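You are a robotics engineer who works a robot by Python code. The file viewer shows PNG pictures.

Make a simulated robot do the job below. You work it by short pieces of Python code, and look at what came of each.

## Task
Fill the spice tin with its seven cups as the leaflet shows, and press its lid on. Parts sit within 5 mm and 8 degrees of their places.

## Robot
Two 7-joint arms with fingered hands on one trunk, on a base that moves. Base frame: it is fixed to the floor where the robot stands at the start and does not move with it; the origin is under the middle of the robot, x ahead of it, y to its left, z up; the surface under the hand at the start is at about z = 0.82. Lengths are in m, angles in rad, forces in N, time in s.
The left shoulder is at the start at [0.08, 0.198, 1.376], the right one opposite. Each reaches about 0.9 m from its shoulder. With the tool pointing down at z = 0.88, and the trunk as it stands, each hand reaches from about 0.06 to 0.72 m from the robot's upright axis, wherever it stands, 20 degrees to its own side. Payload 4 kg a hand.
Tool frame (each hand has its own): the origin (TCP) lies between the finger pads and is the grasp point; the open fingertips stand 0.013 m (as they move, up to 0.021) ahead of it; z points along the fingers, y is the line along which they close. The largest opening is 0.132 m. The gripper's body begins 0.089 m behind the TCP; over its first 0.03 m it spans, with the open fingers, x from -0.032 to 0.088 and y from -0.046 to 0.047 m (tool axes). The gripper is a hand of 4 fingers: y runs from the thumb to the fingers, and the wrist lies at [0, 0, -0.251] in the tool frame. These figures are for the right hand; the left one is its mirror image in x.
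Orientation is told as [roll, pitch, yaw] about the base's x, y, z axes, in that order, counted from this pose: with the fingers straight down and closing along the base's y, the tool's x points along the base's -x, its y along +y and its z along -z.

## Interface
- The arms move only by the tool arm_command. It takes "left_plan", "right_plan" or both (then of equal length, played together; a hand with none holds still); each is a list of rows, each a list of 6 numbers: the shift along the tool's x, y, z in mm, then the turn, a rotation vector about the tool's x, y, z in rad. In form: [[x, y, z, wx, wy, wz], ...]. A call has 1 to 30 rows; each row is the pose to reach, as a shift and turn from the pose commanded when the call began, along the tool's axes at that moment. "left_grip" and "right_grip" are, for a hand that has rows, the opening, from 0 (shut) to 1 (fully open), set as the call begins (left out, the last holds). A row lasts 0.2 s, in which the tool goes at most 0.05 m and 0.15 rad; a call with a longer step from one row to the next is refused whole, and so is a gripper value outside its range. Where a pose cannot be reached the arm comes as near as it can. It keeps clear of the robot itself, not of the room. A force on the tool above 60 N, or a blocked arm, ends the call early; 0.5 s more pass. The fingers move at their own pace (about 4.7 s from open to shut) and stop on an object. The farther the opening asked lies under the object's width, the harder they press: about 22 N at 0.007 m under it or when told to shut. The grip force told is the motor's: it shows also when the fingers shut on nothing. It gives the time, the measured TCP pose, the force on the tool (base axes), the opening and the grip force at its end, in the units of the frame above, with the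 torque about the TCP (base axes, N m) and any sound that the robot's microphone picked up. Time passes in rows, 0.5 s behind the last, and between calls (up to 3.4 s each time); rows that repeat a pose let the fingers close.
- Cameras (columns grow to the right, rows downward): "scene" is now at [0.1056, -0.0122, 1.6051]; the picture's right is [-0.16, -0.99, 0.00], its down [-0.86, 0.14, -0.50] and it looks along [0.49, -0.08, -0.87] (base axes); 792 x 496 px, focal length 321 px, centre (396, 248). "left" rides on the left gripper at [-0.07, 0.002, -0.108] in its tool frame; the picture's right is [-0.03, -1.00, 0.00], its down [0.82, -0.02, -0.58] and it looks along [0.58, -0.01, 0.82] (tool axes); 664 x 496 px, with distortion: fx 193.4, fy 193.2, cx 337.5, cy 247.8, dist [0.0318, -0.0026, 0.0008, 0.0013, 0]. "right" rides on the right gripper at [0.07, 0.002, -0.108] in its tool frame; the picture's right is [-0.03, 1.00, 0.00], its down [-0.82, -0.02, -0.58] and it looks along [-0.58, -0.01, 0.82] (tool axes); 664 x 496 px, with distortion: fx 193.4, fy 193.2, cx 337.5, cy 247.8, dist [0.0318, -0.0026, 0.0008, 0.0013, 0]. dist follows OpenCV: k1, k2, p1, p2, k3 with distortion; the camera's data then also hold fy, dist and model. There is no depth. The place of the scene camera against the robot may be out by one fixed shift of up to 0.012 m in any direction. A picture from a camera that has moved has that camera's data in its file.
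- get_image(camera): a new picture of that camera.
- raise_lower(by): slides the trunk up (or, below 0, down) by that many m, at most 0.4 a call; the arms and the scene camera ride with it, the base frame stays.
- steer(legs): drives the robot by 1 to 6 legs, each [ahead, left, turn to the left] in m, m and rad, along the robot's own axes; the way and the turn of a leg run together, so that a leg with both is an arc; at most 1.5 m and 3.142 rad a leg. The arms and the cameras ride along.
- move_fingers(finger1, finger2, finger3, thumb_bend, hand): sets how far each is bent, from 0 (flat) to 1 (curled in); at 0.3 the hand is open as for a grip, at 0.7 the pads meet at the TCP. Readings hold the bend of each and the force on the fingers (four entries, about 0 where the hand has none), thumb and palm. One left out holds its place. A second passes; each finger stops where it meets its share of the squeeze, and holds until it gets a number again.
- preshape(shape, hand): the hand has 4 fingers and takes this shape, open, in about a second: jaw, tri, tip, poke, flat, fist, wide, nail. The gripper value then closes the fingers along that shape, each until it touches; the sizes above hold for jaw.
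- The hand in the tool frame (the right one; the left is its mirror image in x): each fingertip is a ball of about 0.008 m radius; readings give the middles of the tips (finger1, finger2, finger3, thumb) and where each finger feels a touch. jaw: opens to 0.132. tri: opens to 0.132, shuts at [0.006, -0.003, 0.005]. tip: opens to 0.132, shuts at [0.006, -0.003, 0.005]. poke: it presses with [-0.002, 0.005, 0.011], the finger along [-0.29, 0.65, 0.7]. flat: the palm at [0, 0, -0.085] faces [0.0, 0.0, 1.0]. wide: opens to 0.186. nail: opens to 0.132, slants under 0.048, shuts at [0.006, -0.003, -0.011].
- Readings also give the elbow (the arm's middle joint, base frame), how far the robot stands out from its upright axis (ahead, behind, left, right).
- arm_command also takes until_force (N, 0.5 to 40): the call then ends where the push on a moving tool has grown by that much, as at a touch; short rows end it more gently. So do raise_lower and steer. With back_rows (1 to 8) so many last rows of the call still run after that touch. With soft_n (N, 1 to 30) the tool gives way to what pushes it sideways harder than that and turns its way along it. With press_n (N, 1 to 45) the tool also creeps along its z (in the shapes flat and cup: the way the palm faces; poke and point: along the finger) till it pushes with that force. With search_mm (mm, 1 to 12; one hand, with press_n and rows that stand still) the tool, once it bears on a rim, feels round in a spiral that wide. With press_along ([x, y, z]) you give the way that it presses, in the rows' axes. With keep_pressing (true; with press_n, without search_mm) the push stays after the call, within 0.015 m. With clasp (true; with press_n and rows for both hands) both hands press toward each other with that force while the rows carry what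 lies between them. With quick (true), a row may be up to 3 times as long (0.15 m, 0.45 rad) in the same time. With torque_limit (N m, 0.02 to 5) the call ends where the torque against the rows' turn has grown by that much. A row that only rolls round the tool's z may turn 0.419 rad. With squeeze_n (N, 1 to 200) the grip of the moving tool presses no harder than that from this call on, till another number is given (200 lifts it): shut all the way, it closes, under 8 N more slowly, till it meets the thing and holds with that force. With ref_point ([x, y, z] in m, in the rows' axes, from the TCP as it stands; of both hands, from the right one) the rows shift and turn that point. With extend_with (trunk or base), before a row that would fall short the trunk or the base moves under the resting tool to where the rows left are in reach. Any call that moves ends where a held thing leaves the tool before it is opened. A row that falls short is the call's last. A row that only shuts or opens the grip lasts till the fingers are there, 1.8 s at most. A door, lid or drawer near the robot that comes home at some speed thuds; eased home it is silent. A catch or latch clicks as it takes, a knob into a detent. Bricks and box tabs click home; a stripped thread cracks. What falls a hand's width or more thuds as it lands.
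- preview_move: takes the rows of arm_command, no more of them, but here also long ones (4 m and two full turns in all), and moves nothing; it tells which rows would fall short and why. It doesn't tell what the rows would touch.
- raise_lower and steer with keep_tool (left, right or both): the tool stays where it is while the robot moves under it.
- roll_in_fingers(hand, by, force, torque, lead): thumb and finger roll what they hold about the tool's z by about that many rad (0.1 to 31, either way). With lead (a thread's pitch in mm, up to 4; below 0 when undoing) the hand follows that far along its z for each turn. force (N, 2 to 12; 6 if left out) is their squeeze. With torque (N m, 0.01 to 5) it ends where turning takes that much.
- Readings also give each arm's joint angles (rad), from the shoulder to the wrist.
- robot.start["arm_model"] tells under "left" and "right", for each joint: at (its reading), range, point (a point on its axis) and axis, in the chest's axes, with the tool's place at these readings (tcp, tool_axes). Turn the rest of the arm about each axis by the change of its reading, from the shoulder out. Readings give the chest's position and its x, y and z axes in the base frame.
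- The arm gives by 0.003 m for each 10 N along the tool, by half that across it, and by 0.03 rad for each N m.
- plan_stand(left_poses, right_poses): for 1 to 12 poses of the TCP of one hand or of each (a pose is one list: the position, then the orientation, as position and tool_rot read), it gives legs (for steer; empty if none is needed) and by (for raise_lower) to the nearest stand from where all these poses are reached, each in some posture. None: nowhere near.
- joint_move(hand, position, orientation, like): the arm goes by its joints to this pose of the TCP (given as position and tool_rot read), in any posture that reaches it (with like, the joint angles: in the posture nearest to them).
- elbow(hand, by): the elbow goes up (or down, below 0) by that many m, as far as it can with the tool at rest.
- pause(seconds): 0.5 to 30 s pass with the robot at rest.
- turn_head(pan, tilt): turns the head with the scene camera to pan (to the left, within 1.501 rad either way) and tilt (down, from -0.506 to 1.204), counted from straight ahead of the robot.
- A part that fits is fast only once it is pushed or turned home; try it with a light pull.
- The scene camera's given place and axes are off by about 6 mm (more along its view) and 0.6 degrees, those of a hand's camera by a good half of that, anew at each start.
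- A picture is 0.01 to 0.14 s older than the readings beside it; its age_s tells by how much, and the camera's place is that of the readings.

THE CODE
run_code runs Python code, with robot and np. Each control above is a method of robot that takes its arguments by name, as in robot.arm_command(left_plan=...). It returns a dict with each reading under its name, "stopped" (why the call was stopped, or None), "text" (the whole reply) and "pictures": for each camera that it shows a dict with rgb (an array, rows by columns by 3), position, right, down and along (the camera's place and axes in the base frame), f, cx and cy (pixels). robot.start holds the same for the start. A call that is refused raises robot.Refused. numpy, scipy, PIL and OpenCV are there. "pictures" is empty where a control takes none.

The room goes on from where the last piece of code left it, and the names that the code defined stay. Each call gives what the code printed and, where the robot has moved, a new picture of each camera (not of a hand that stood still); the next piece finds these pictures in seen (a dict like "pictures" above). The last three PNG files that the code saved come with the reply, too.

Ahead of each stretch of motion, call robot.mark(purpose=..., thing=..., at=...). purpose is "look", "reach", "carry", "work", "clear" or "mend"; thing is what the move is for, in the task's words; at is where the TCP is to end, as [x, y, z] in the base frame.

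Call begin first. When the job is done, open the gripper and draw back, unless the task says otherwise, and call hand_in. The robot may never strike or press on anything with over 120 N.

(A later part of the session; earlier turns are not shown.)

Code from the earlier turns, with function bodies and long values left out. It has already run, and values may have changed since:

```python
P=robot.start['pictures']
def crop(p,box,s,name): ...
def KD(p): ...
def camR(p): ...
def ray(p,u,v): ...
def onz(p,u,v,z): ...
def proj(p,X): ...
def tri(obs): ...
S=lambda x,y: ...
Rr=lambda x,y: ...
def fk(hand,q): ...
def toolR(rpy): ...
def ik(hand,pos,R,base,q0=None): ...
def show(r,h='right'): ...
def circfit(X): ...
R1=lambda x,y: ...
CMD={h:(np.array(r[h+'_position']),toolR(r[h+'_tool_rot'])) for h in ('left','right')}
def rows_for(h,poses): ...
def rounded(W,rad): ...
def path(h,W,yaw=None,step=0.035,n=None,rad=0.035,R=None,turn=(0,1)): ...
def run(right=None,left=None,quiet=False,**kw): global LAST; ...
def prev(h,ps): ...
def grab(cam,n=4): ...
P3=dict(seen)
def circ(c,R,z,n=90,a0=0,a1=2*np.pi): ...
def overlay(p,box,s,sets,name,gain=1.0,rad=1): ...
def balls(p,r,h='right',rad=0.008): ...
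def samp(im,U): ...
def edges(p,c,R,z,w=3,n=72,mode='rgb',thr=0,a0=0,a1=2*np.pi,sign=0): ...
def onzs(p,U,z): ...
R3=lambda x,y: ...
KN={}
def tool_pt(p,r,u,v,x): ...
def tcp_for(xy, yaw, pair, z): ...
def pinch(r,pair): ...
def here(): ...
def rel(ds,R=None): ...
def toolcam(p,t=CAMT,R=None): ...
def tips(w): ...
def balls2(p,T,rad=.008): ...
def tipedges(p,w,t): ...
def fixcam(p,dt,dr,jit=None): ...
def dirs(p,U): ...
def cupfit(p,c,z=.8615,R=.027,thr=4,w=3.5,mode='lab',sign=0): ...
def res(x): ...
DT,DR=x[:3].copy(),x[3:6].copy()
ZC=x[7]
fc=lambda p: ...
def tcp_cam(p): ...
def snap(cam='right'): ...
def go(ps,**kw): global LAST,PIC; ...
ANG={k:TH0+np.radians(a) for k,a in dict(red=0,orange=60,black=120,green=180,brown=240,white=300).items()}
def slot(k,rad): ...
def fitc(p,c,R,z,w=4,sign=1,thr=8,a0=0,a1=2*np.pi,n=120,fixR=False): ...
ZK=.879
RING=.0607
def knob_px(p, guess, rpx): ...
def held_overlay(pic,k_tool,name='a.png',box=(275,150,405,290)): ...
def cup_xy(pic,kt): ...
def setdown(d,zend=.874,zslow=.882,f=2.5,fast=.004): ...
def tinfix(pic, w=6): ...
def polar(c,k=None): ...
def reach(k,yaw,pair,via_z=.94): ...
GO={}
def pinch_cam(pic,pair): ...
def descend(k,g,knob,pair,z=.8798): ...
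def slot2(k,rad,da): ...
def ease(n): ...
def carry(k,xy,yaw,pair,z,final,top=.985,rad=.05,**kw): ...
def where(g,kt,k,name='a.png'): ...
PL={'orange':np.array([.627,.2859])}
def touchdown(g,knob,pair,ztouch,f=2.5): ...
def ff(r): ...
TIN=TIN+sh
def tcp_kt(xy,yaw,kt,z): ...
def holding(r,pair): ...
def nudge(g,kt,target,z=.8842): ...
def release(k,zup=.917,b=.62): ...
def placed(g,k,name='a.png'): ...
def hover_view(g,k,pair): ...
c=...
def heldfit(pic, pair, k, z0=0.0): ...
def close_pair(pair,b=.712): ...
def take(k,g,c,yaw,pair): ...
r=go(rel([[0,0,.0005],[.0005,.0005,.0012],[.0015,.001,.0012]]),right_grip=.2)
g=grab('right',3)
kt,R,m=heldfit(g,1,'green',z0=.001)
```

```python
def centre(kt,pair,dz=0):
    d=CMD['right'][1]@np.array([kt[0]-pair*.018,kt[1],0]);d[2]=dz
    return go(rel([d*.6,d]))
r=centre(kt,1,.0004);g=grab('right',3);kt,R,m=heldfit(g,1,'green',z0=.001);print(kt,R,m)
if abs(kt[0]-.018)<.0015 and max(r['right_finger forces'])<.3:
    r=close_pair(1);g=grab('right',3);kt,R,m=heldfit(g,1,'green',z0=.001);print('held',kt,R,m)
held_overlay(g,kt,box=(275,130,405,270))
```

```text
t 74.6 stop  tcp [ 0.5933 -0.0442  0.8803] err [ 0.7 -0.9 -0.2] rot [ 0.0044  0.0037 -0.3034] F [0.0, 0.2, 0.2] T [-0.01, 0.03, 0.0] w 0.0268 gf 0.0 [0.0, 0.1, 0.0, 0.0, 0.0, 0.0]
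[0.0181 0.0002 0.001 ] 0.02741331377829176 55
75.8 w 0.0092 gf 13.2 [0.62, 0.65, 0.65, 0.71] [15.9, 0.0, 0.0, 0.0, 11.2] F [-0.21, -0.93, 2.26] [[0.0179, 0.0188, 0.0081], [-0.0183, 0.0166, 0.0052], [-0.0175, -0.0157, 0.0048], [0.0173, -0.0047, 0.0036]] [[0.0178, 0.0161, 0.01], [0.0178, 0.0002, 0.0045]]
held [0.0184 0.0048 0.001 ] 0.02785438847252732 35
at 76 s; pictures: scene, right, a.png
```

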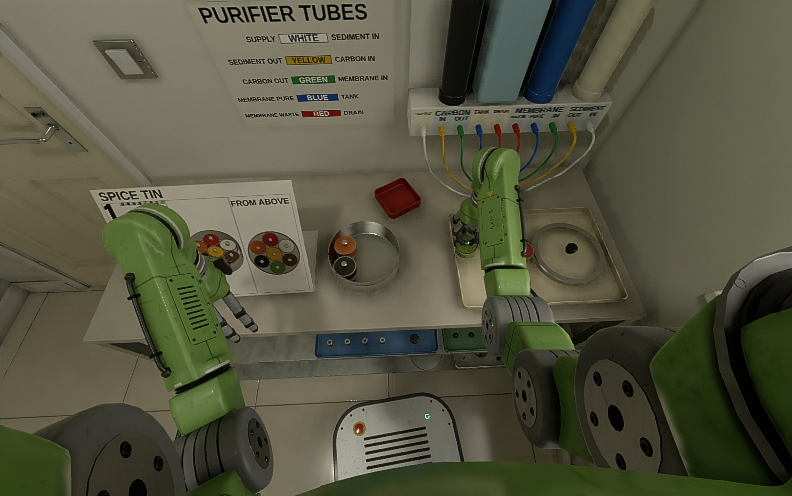

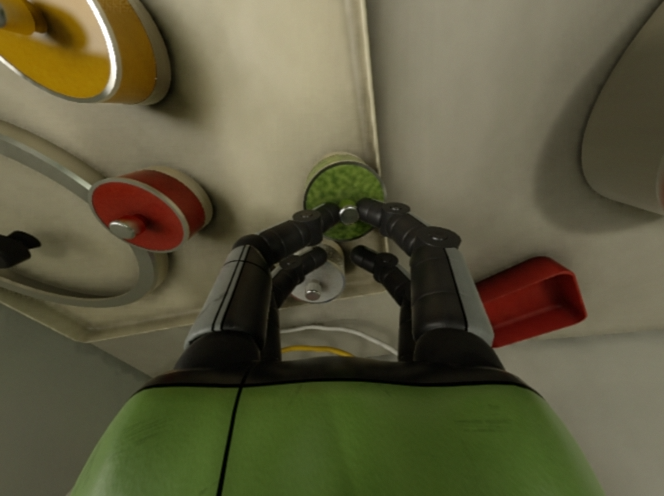

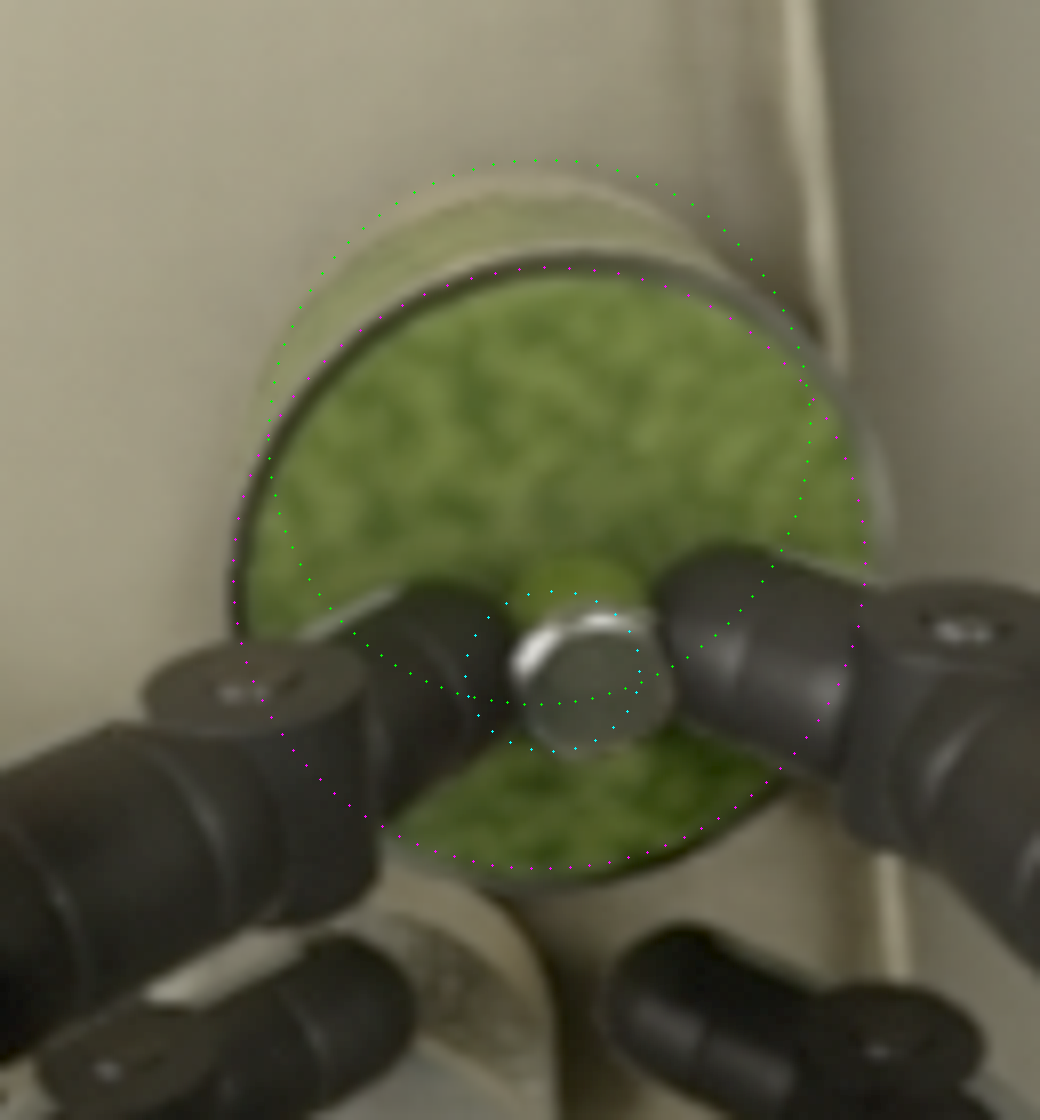

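```python
r=robot.move_fingers(thumb_bend=.68,hand='right');ff(r)
g=grab('right',3);kt,R,m=heldfit(g,1,'green',z0=.001);print('held',kt,R,m)
held_overlay(g,kt,box=(275,130,405,270))
```

```text
77.1 w 0.0137 gf 3.0 [0.63, 0.65, 0.65, 0.69] [3.2, 0.0, 0.0, 0.0, 2.4] F [-0.21, -0.88, 3.04] [[0.0174, 0.0197, 0.0064], [-0.0183, 0.0166, 0.0052], [-0.0175, -0.0157, 0.0048], [0.018, -0.0098, 0.0054]] [[0.017, 0.0183, 0.0161], [0.0178, -0.0045, 0.0056]]
held [0.0183 0.0028 0.001 ] 0.02713959711779049 54
at 77 s; pictures: scene, right, a.png
```

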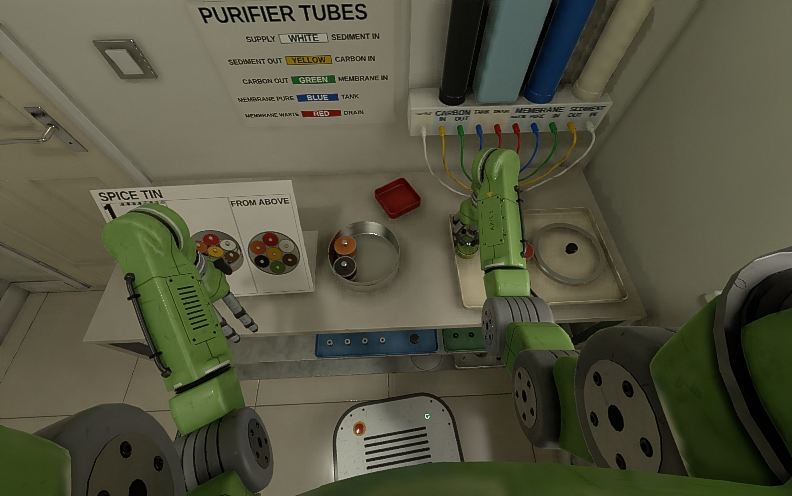

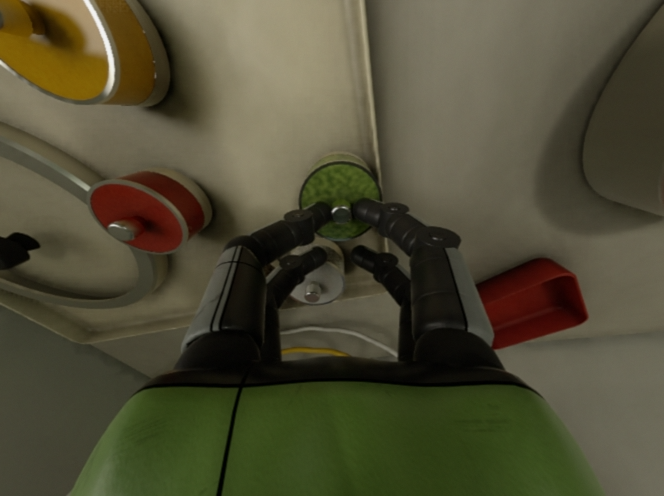

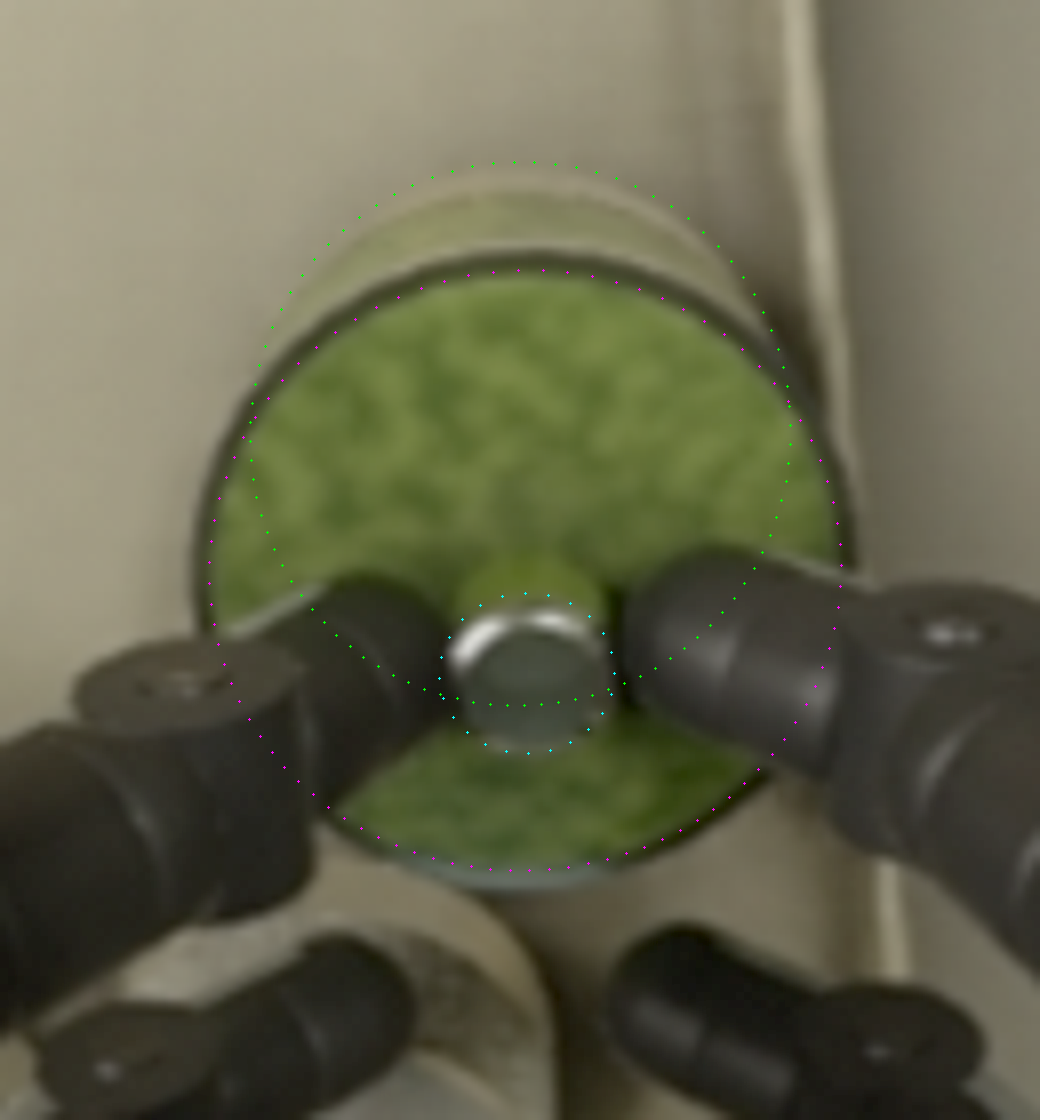

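```python
r=go(rel([[0,0,0]]*2),right_grip=.17);ff(r)
g=grab('right',3);kt,R,m=heldfit(g,1,'green',z0=.001);print(kt,R,m)
d=CMD['right'][1]@np.array([kt[0]-.018,kt[1],0]);d[2]=-.0005
r=go(rel([d]*3),right_grip=.055);ff(r)
g=grab('right',3);kt,R,m=heldfit(g,1,'green',z0=.001);print(kt,R,m)
held_overlay(g,kt,box=(275,130,405,270))
```

```text
t 78.7 stop  tcp [ 0.5932 -0.0448  0.8808] err [ 0.7 -1.6  0.3] rot [ 0.0044  0.0033 -0.3015] F [0.7, -0.3, 0.3] T [0.01, 0.0, 0.0] w 0.0226 gf 0.2 [0.1, 0.1, 0.1, 0.0, 0.0, 0.0]
  + left_mean force [-0.01, 0.12, -0.02]
  + right_mean force [-0.18, -0.53, 1.45]
78.7 w 0.0226 gf 0.2 [0.63, 0.63, 0.63, 0.63] [0.1, 0.1, 0.1, 0.0, 0.0] F [-0.18, -0.53, 1.45] [[0.0175, 0.0201, 0.005], [-0.0185, 0.019, 0.005], [-0.0177, -0.0197, 0.0047], [0.0188, -0.0194, 0.0047]] []
[0.0181 0.0025 0.001 ] 0.02725023594567177 54
t 79.8 stop  tcp [ 0.5933 -0.0417  0.879 ] err [ 0.1 -0.8 -1. ] rot [ 0.003   0.0033 -0.3019] F [0.3, -0.2, 0.3] T [0.0, -0.03, -0.01] w 0.0114 gf 13.0 [9.7, 0.1, 0.0, 0.0, 9.8, 0.1]
  + left_mean force [-0.3, 0.05, 0.05]
  + right_mean force [-0.25, -0.37, 0.02]
  + right_touch [[0.0177, 0.0078, 0.0041], None, None, [0.018, -0.0069, 0.0049]]
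79.8 w 0.0114 gf 13.0 [0.68, 0.72, 0.72, 0.67] [9.7, 0.1, 0.0, 0.0, 9.8] F [-0.25, -0.37, 0.02] [[0.0181, 0.0121, 0.0036], [-0.0175, 0.0049, 0.0009], [-0.0175, -0.0059, 0.0012], [0.0188, -0.0121, 0.0037]] [[0.0177, 0.0078, 0.0041], [0.018, -0.0069, 0.0049]]
[0.0165 0.0006 0.001 ] 0.027641342777773092 53
at 80 s; pictures: scene, a.png
```

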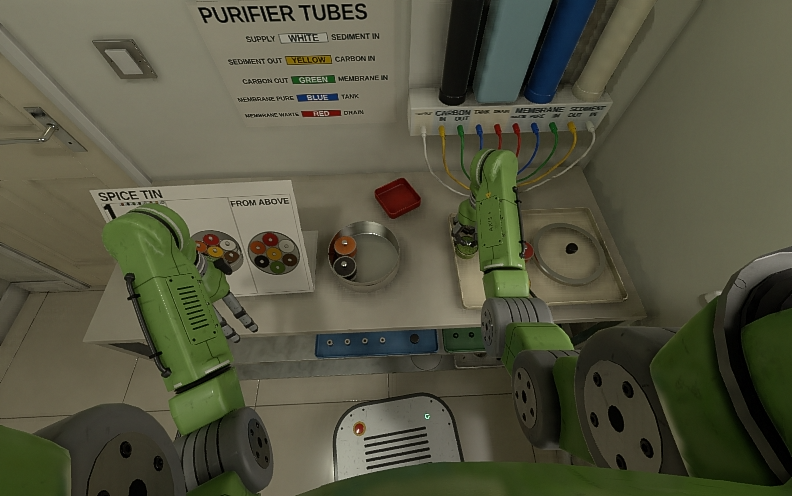

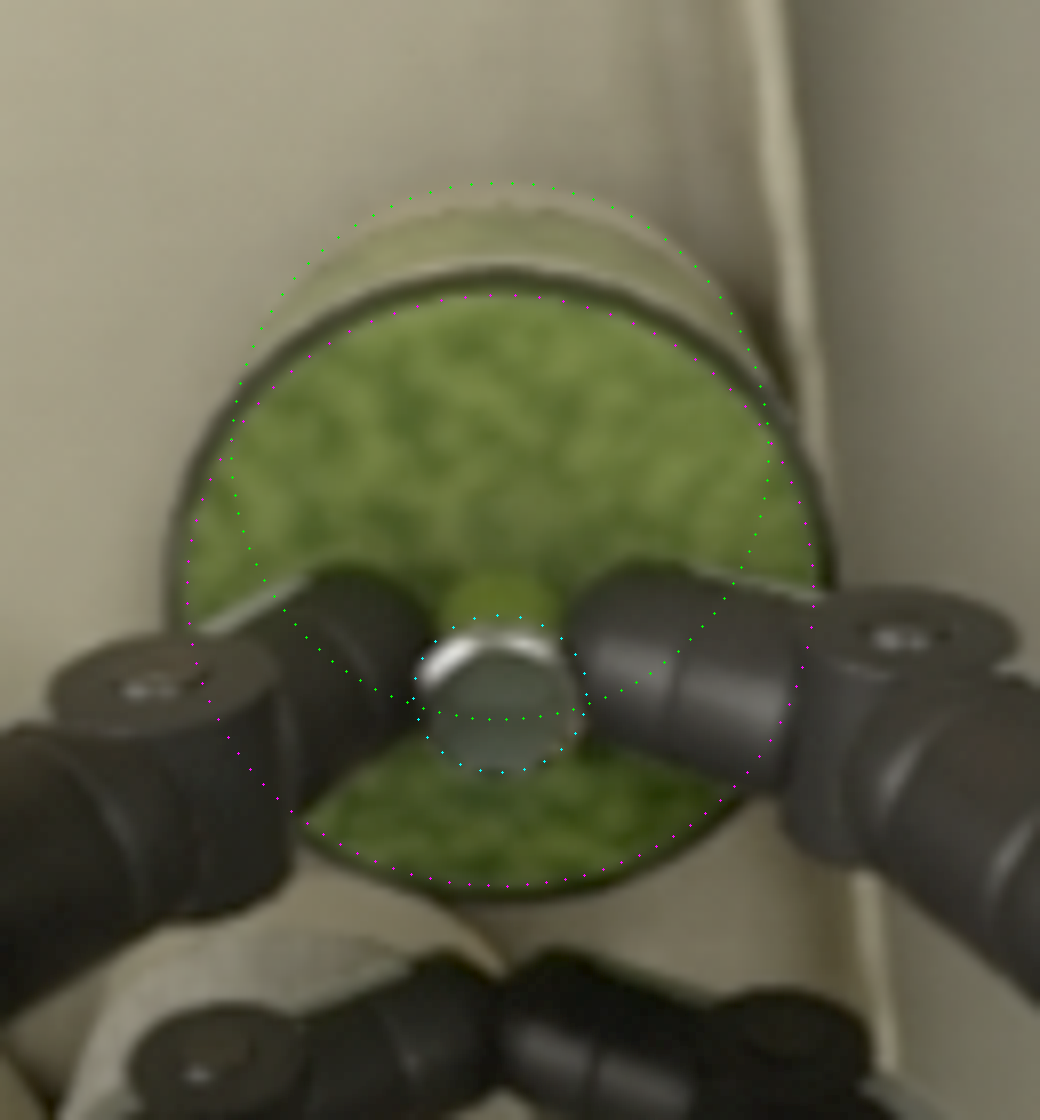

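```python
r=robot.move_fingers(finger2=.65,finger3=.65,hand='right');ff(r)
def heldfit(pic,pair,k,z0=0.0,Rn=.02725):
    q=fixcam(toolcam(pic),DT,DR);kw=dict(thr=3,w=5,mode='gray' if k=='white' else 'lab',sign=-1 if k=='white' else 0)
    c,m=cupfit(q,(pair*.018,0),z=z0+.014,**kw)
    return np.r_[c[:2],z0],c[2],m
g=grab('right',3);kt,R,m=heldfit(g,1,'green',z0=.0);print(kt,R,m)
held_overlay(g,kt,box=(275,130,405,270))
```

```text
80.7 w 0.009 gf 10.7 [0.68, 0.65, 0.65, 0.67] [10.8, 0.0, 0.0, 0.0, 10.5] F [0.05, 0.12, -0.04] [[0.0181, 0.0121, 0.0036], [-0.0177, 0.0159, 0.0053], [-0.0182, -0.0156, 0.0052], [0.0195, -0.0124, 0.0043]] [[0.0178, 0.0068, 0.0047], [0.0185, -0.0051, 0.0051]]
[0.017  0.0007 0.    ] 0.027398623607265336 53
at 81 s; pictures: scene, a.png
```

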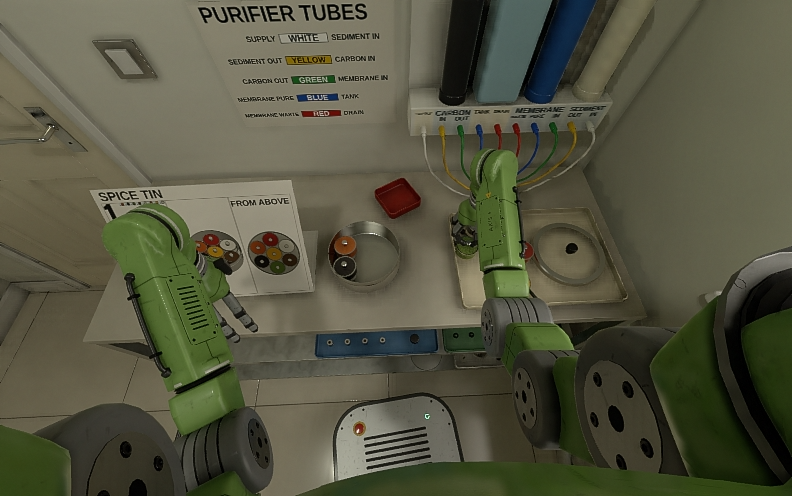

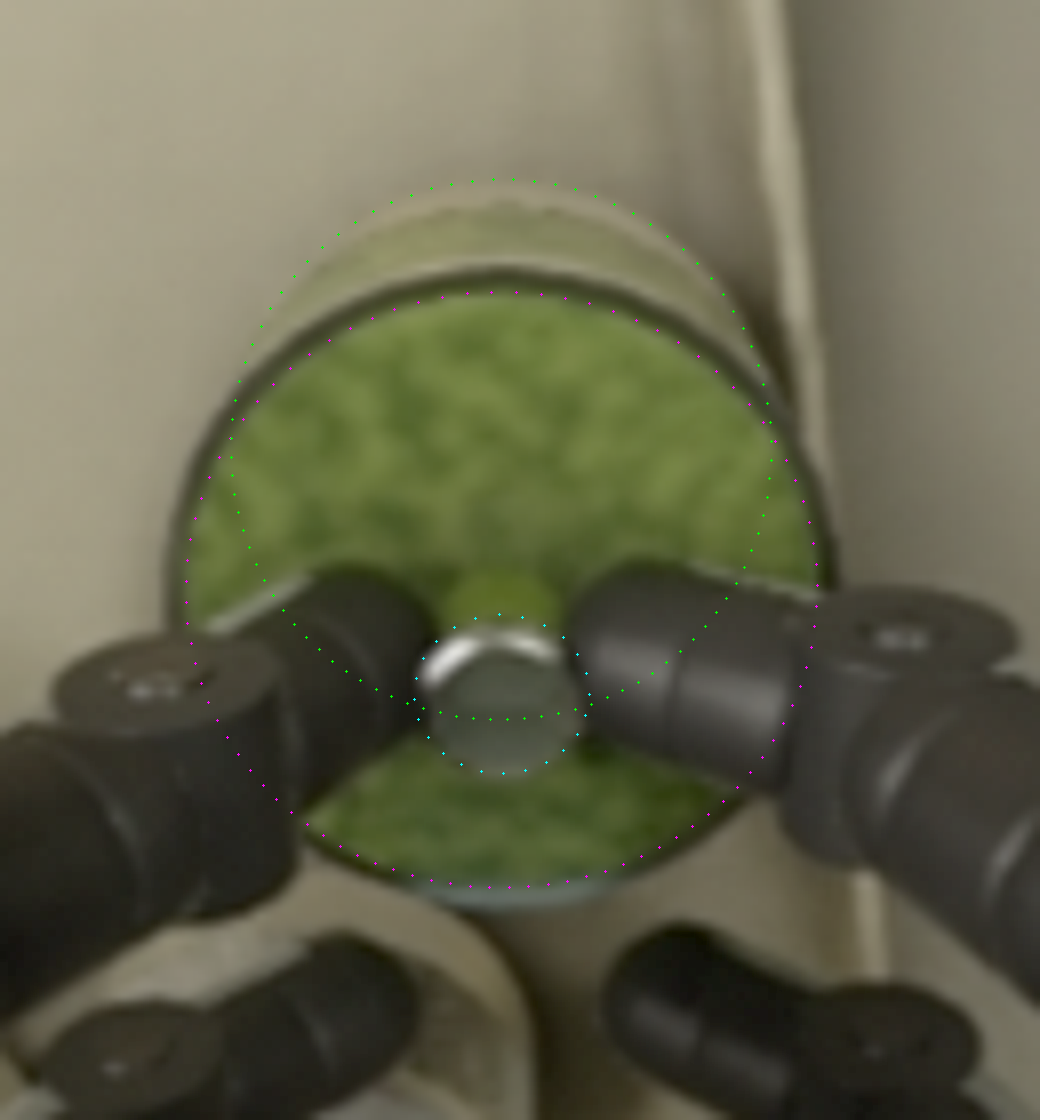

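```python
def carry(k,entry,xy,yaw,kt,pair,z=.888,top=.956,rad=.028,step=.028,away=(0,0)):
    p0=CMD['right'][0];en=tcp_kt(entry,yaw,kt,top);tg=tcp_kt(xy,yaw,kt,z)
    W=[[p0[0]+away[0],p0[1]+away[1],top],en,tg]
    ps=path('right',W,yaw=yaw,step=step,rad=rad)
    if len(ps)>30: ps=path('right',W,yaw=yaw,n=30,rad=rad)
    t=prev('right',ps)
    if 'short' in t: print(t);return None
    robot.mark(purpose='carry',thing=k+' cup',at=tcp_kt(slot(k,RING) if k in ANG else TIN,yaw,kt,.88).tolist())
    r=go(ps);ff(r);return grab('right',3)
g=carry('green',slot2('green',.05,10),slot2('green',.056,4.5),-.3,kt,1,away=(0,-.004))
if g:
    kt,R,m=heldfit(g,1,'green');print(kt,R,m);c=where(g,kt,'green')
```

```text
t 85.7 stop  tcp [0.5546 0.2339 0.8873] err [ 1.1 -0.1 -0.7] rot [ 0.0019 -0.0001 -0.3033] F [0.5, -0.6, -0.4] T [0.0, -0.01, -0.03] w 0.009 gf 10.7 [10.8, 0.1, 0.0, 0.0, 10.6, 0.0]
  + right_touch [[0.0183, 0.0071, 0.0052], None, None, [0.0189, -0.005, 0.0051]]
85.7 w 0.009 gf 10.7 [0.68, 0.65, 0.65, 0.67] [10.8, 0.1, 0.0, 0.0, 10.6] F None [[0.0181, 0.0121, 0.0036], [-0.0177, 0.0159, 0.0053], [-0.0182, -0.0156, 0.0052], [0.0195, -0.0124, 0.0043]] [[0.0183, 0.0071, 0.0052], [0.0189, -0.005, 0.0051]]
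[0.0169 0.0007 0.    ] 0.027479090771748236 53
tinfix [-0.0003 -0.0006 -0.0004] 78 cup [0.5384 0.2391] r 55.1 mm, ang 5.1 deg tcpz 0.8869385331017958
at 86 s; pictures: scene, right, a.png
```

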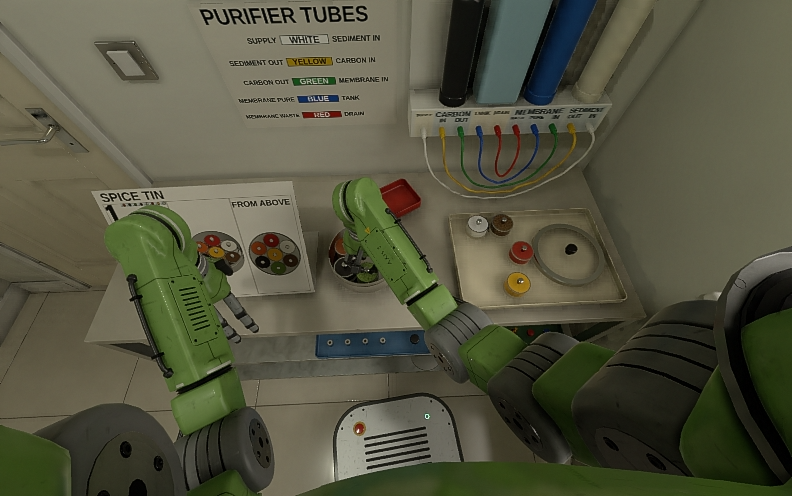

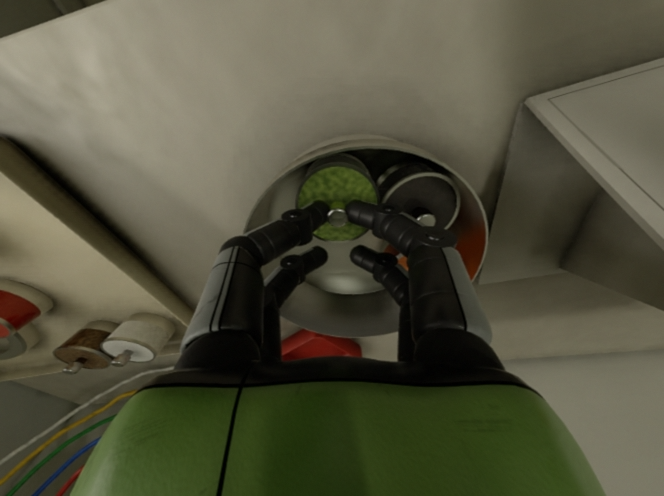

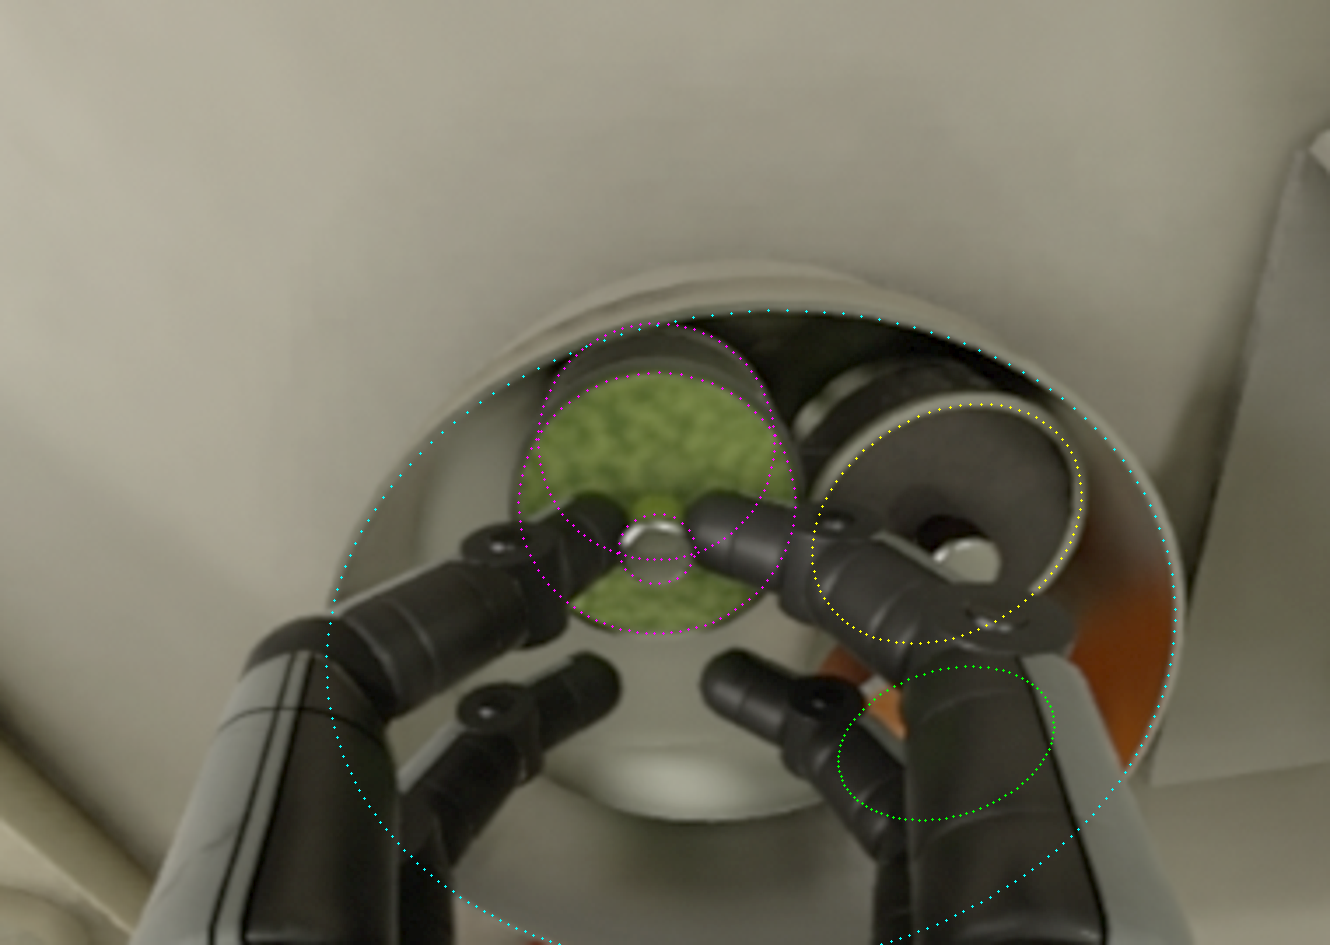

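```python
def setdown(d,zend=.874,zslow=.882,f=2.5,fast=.003,nl=3):
    z=tcp_cam(snap())[0][2];zs=[];zz=z
    while zz>zend:
        zz-=min(fast if len(zs)>=nl else .0016,max(.0012,(zz-zslow)*.6+.0012));zs.append(zz)
    return go(rel([np.r_[np.array(d)*min(1,(i+1)/nl),q-z] for i,q in enumerate(zs)]),until_force=f)
r=setdown(slot('green',RING-.0005)-c);g=grab('right',3);kt,R,m=heldfit(g,1,'green');print(kt,R,m);c=where(g,kt,'green')
```

```text
(resync) t 88.0 stop stopped in row 9 (right hand): the force on the tool changed tcp [0.5493 0.2389 0.8785] err [ 0.7 -0.5  4. ] rot [ 0.001   0.0005 -0.3017] F [-0.3, -0.5, -0.1] T [0.02, -0.03, 0.0] w 0.0089 gf 11.5 [11.0, 0.0, 0.0, 0.0, 11.2, 0.1]
  + right_touch [[0.0186, 0.0069, 0.0052], None, None, [0.0181, -0.0059, 0.0051]]
[0.0168 0.0007 0.    ] 0.027359235120785565 34
tinfix [ 0.001   0.0003 -0.0014] 88 cup [0.5345 0.2449] r 59.2 mm, ang -0.5 deg tcpz 0.8770465577370349
at 88 s; pictures: scene, right, a.png
```

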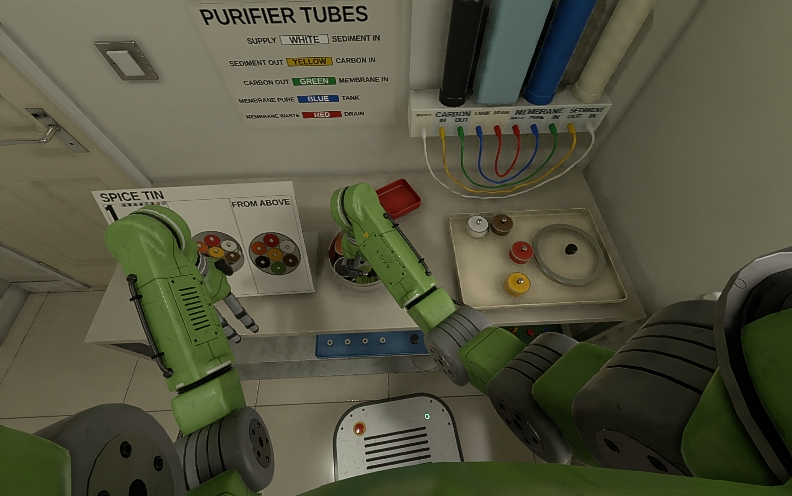

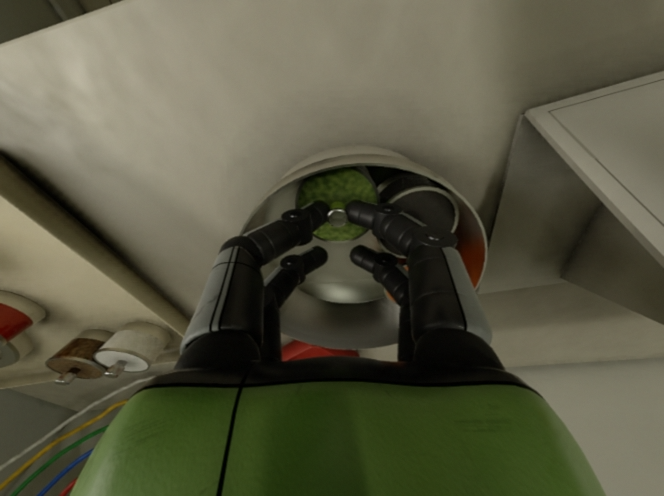

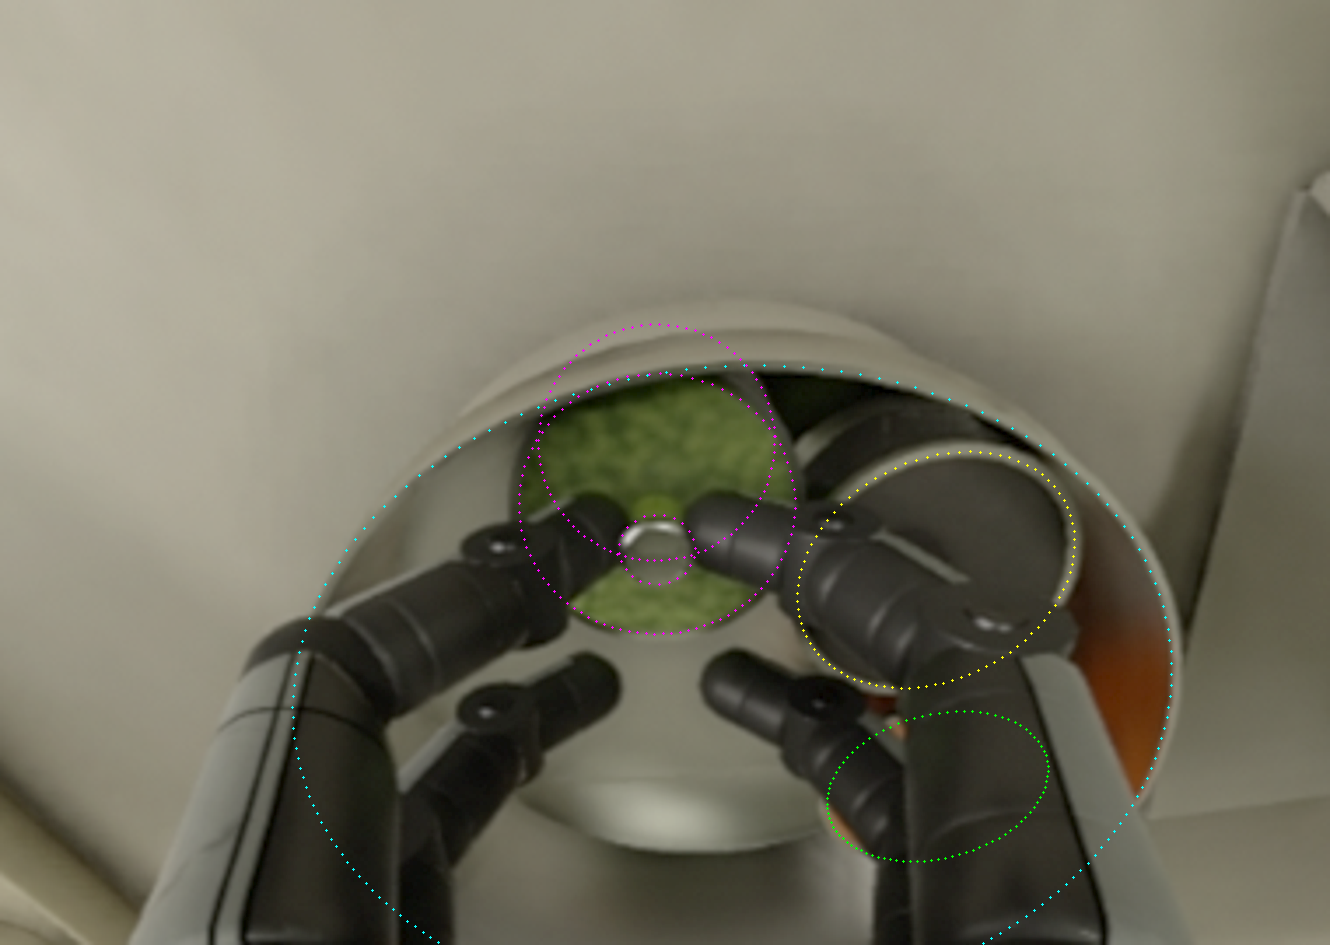

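```python
def release(k,zup=.917):
    p0,Rc=CMD['right'];dz=zup-p0[2]
    robot.mark(purpose='clear',thing=k+' cup',at=[p0[0],p0[1],zup])
    r=go(rel([[0,0,z] for z in (0,.0003,.001,.003,.3*dz,.68*dz,dz)]),right_grip=0.18)
    return grab('right',3)
d=slot('green',RING+.0003)-c
r=go(rel([np.r_[d,0]]));g=grab('right',3);c=where(g,kt,'green')
PL['green']=c;g=GO['green']=release('green');q=placed(g,'green')
print(ANG)
```

```text
t 88.7 stop  tcp [0.5483 0.2394 0.8794] err [0.8 0.9 1. ] rot [ 0.0012 -0.0017 -0.3016] F [2.5, 0.8, 1.1] T [-0.03, 0.02, -0.02] w 0.0089 gf 11.1 [11.4, 0.0, 0.0, 0.0, 10.5, 0.0]
  + right_touch [[0.0178, 0.0073, 0.0053], None, None, [0.0164, -0.006, 0.0048]]
tinfix [ 0.0011 -0.     -0.0022] 85 cup [0.5336 0.2451] r 60.2 mm, ang -0.6 deg tcpz 0.8772067215861481
t 91.4 stop  tcp [0.5462 0.2385 0.9161] err [-1.3 -0.  -0.9] rot [ 0.0022 -0.0017 -0.3025] F [0.6, -0.3, -0.3] T [-0.03, -0.02, -0.01] w 0.023 gf 0.0 [0.1, 0.0, 0.1, 0.1, 0.0, 0.1]
tinfix [ 0.0018  0.0008 -0.0008] 96
orange [0.6282 0.2865 0.0262] 9 r 58.4 mm, ang -1.9 deg | was r 60.3 mm, ang -1.1 deg
black [0.5655 0.2939 0.0266] 41 r 61.1 mm, ang 1.9 deg | was r 61.5 mm, ang 1.8 deg
green [0.5327 0.2454 0.0269] 44 r 61.0 mm, ang -0.8 deg | was r 60.2 mm, ang -0.6 deg
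{'red': np.float64(-0.0803294027160964), 'orange': np.float64(0.9668681484805013), 'black': np.float64(2.014065699677099), 'green': np.float64(3.0612632508736968), 'brown': np.float64(4.108460802070294), 'white': np.float64(5.155658353266892)}
at 91 s; pictures: scene, right, a.png
```

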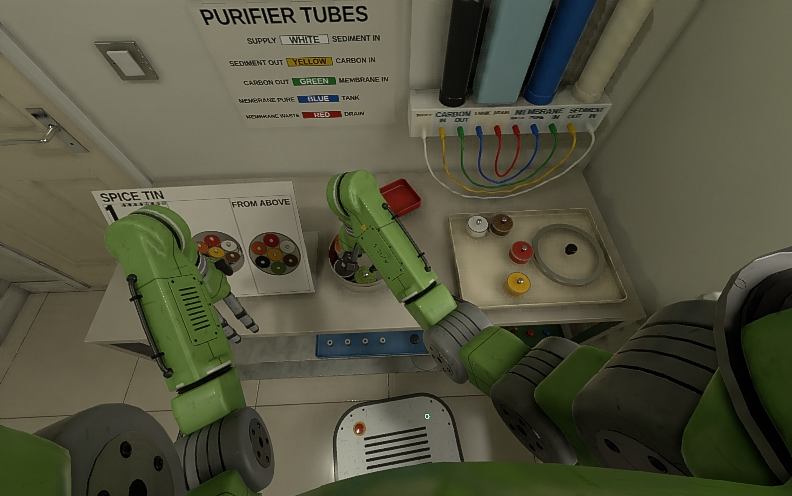

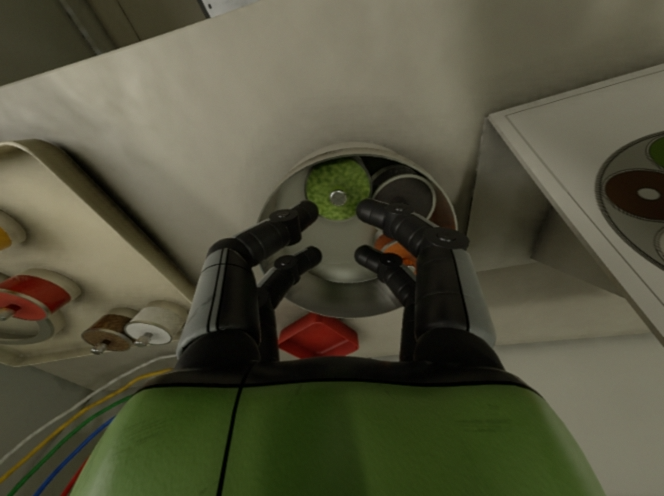

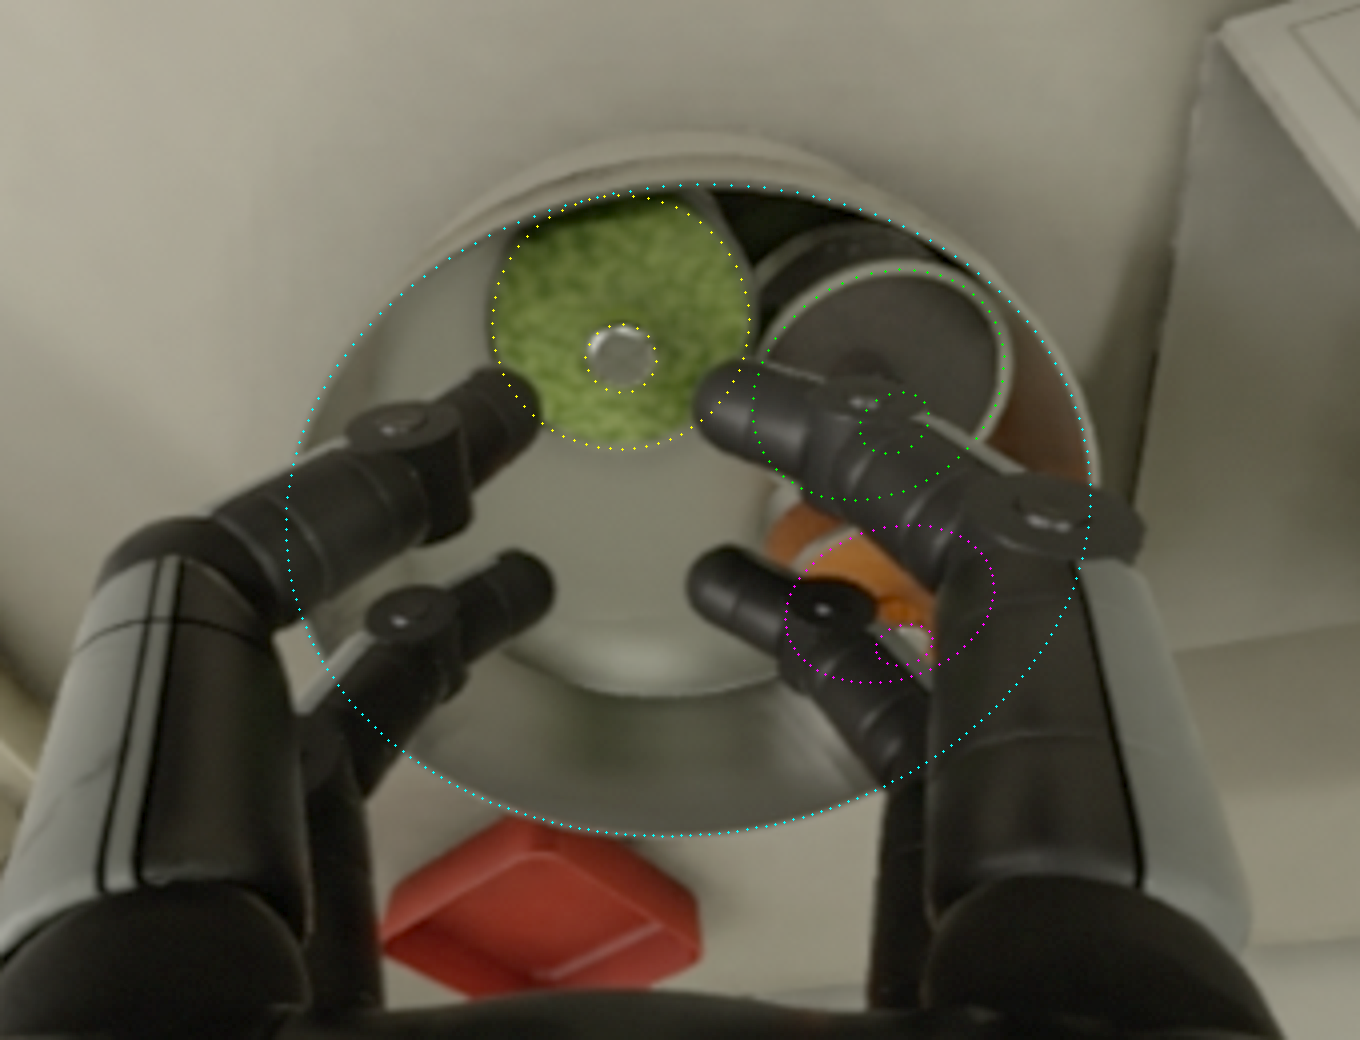

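```python
PL['green']=np.array([.5330,.2453])
for a,b in (((316,98),(410,106)),((515,94),(613,103)),((333,121),(424,130)),((498,116),(592,124)),((345,92),(440,99)),((423,118),(516,127))):
    print(tri([(P['scene'],*a),(P3['scene'],*b)]))
```

```text
(array([0.8596, 0.0687, 1.0921]), [np.float64(0.7), np.float64(0.7)])
(array([ 0.7869, -0.427 ,  1.0968]), [np.float64(0.1), np.float64(0.1)])
(array([0.8266, 0.0364, 1.0438]), [np.float64(0.3), np.float64(0.3)])
(array([ 0.7734, -0.3922,  1.0483]), [np.float64(1.3), np.float64(1.3)])
(array([ 0.859 , -0.0056,  1.1021]), [np.float64(1.8), np.float64(1.8)])
(array([ 0.7938, -0.1956,  1.0495]), [np.float64(0.0), np.float64(0.0)])
at 91 s; pictures: none, as the robot has not moved
```

```python
g=reach('brown',.6,1)
if g: p,c=hover_view(g,'brown',1)
```

```text
t 95.1 stop  tcp [ 0.6531 -0.1404  0.9007] err [ 0.2  3.5 -1.3] rot [-0.0006 -0.0009  0.5989] F [-0.3, 0.0, 0.1] T [-0.01, 0.02, 0.01] w 0.023 gf 0.0 [0.1, 0.0, 0.1, 0.1, 0.0, 0.0]
brown [ 0.6373 -0.1533  0.0271] 41
at 95 s; pictures: scene, right, b.png
```

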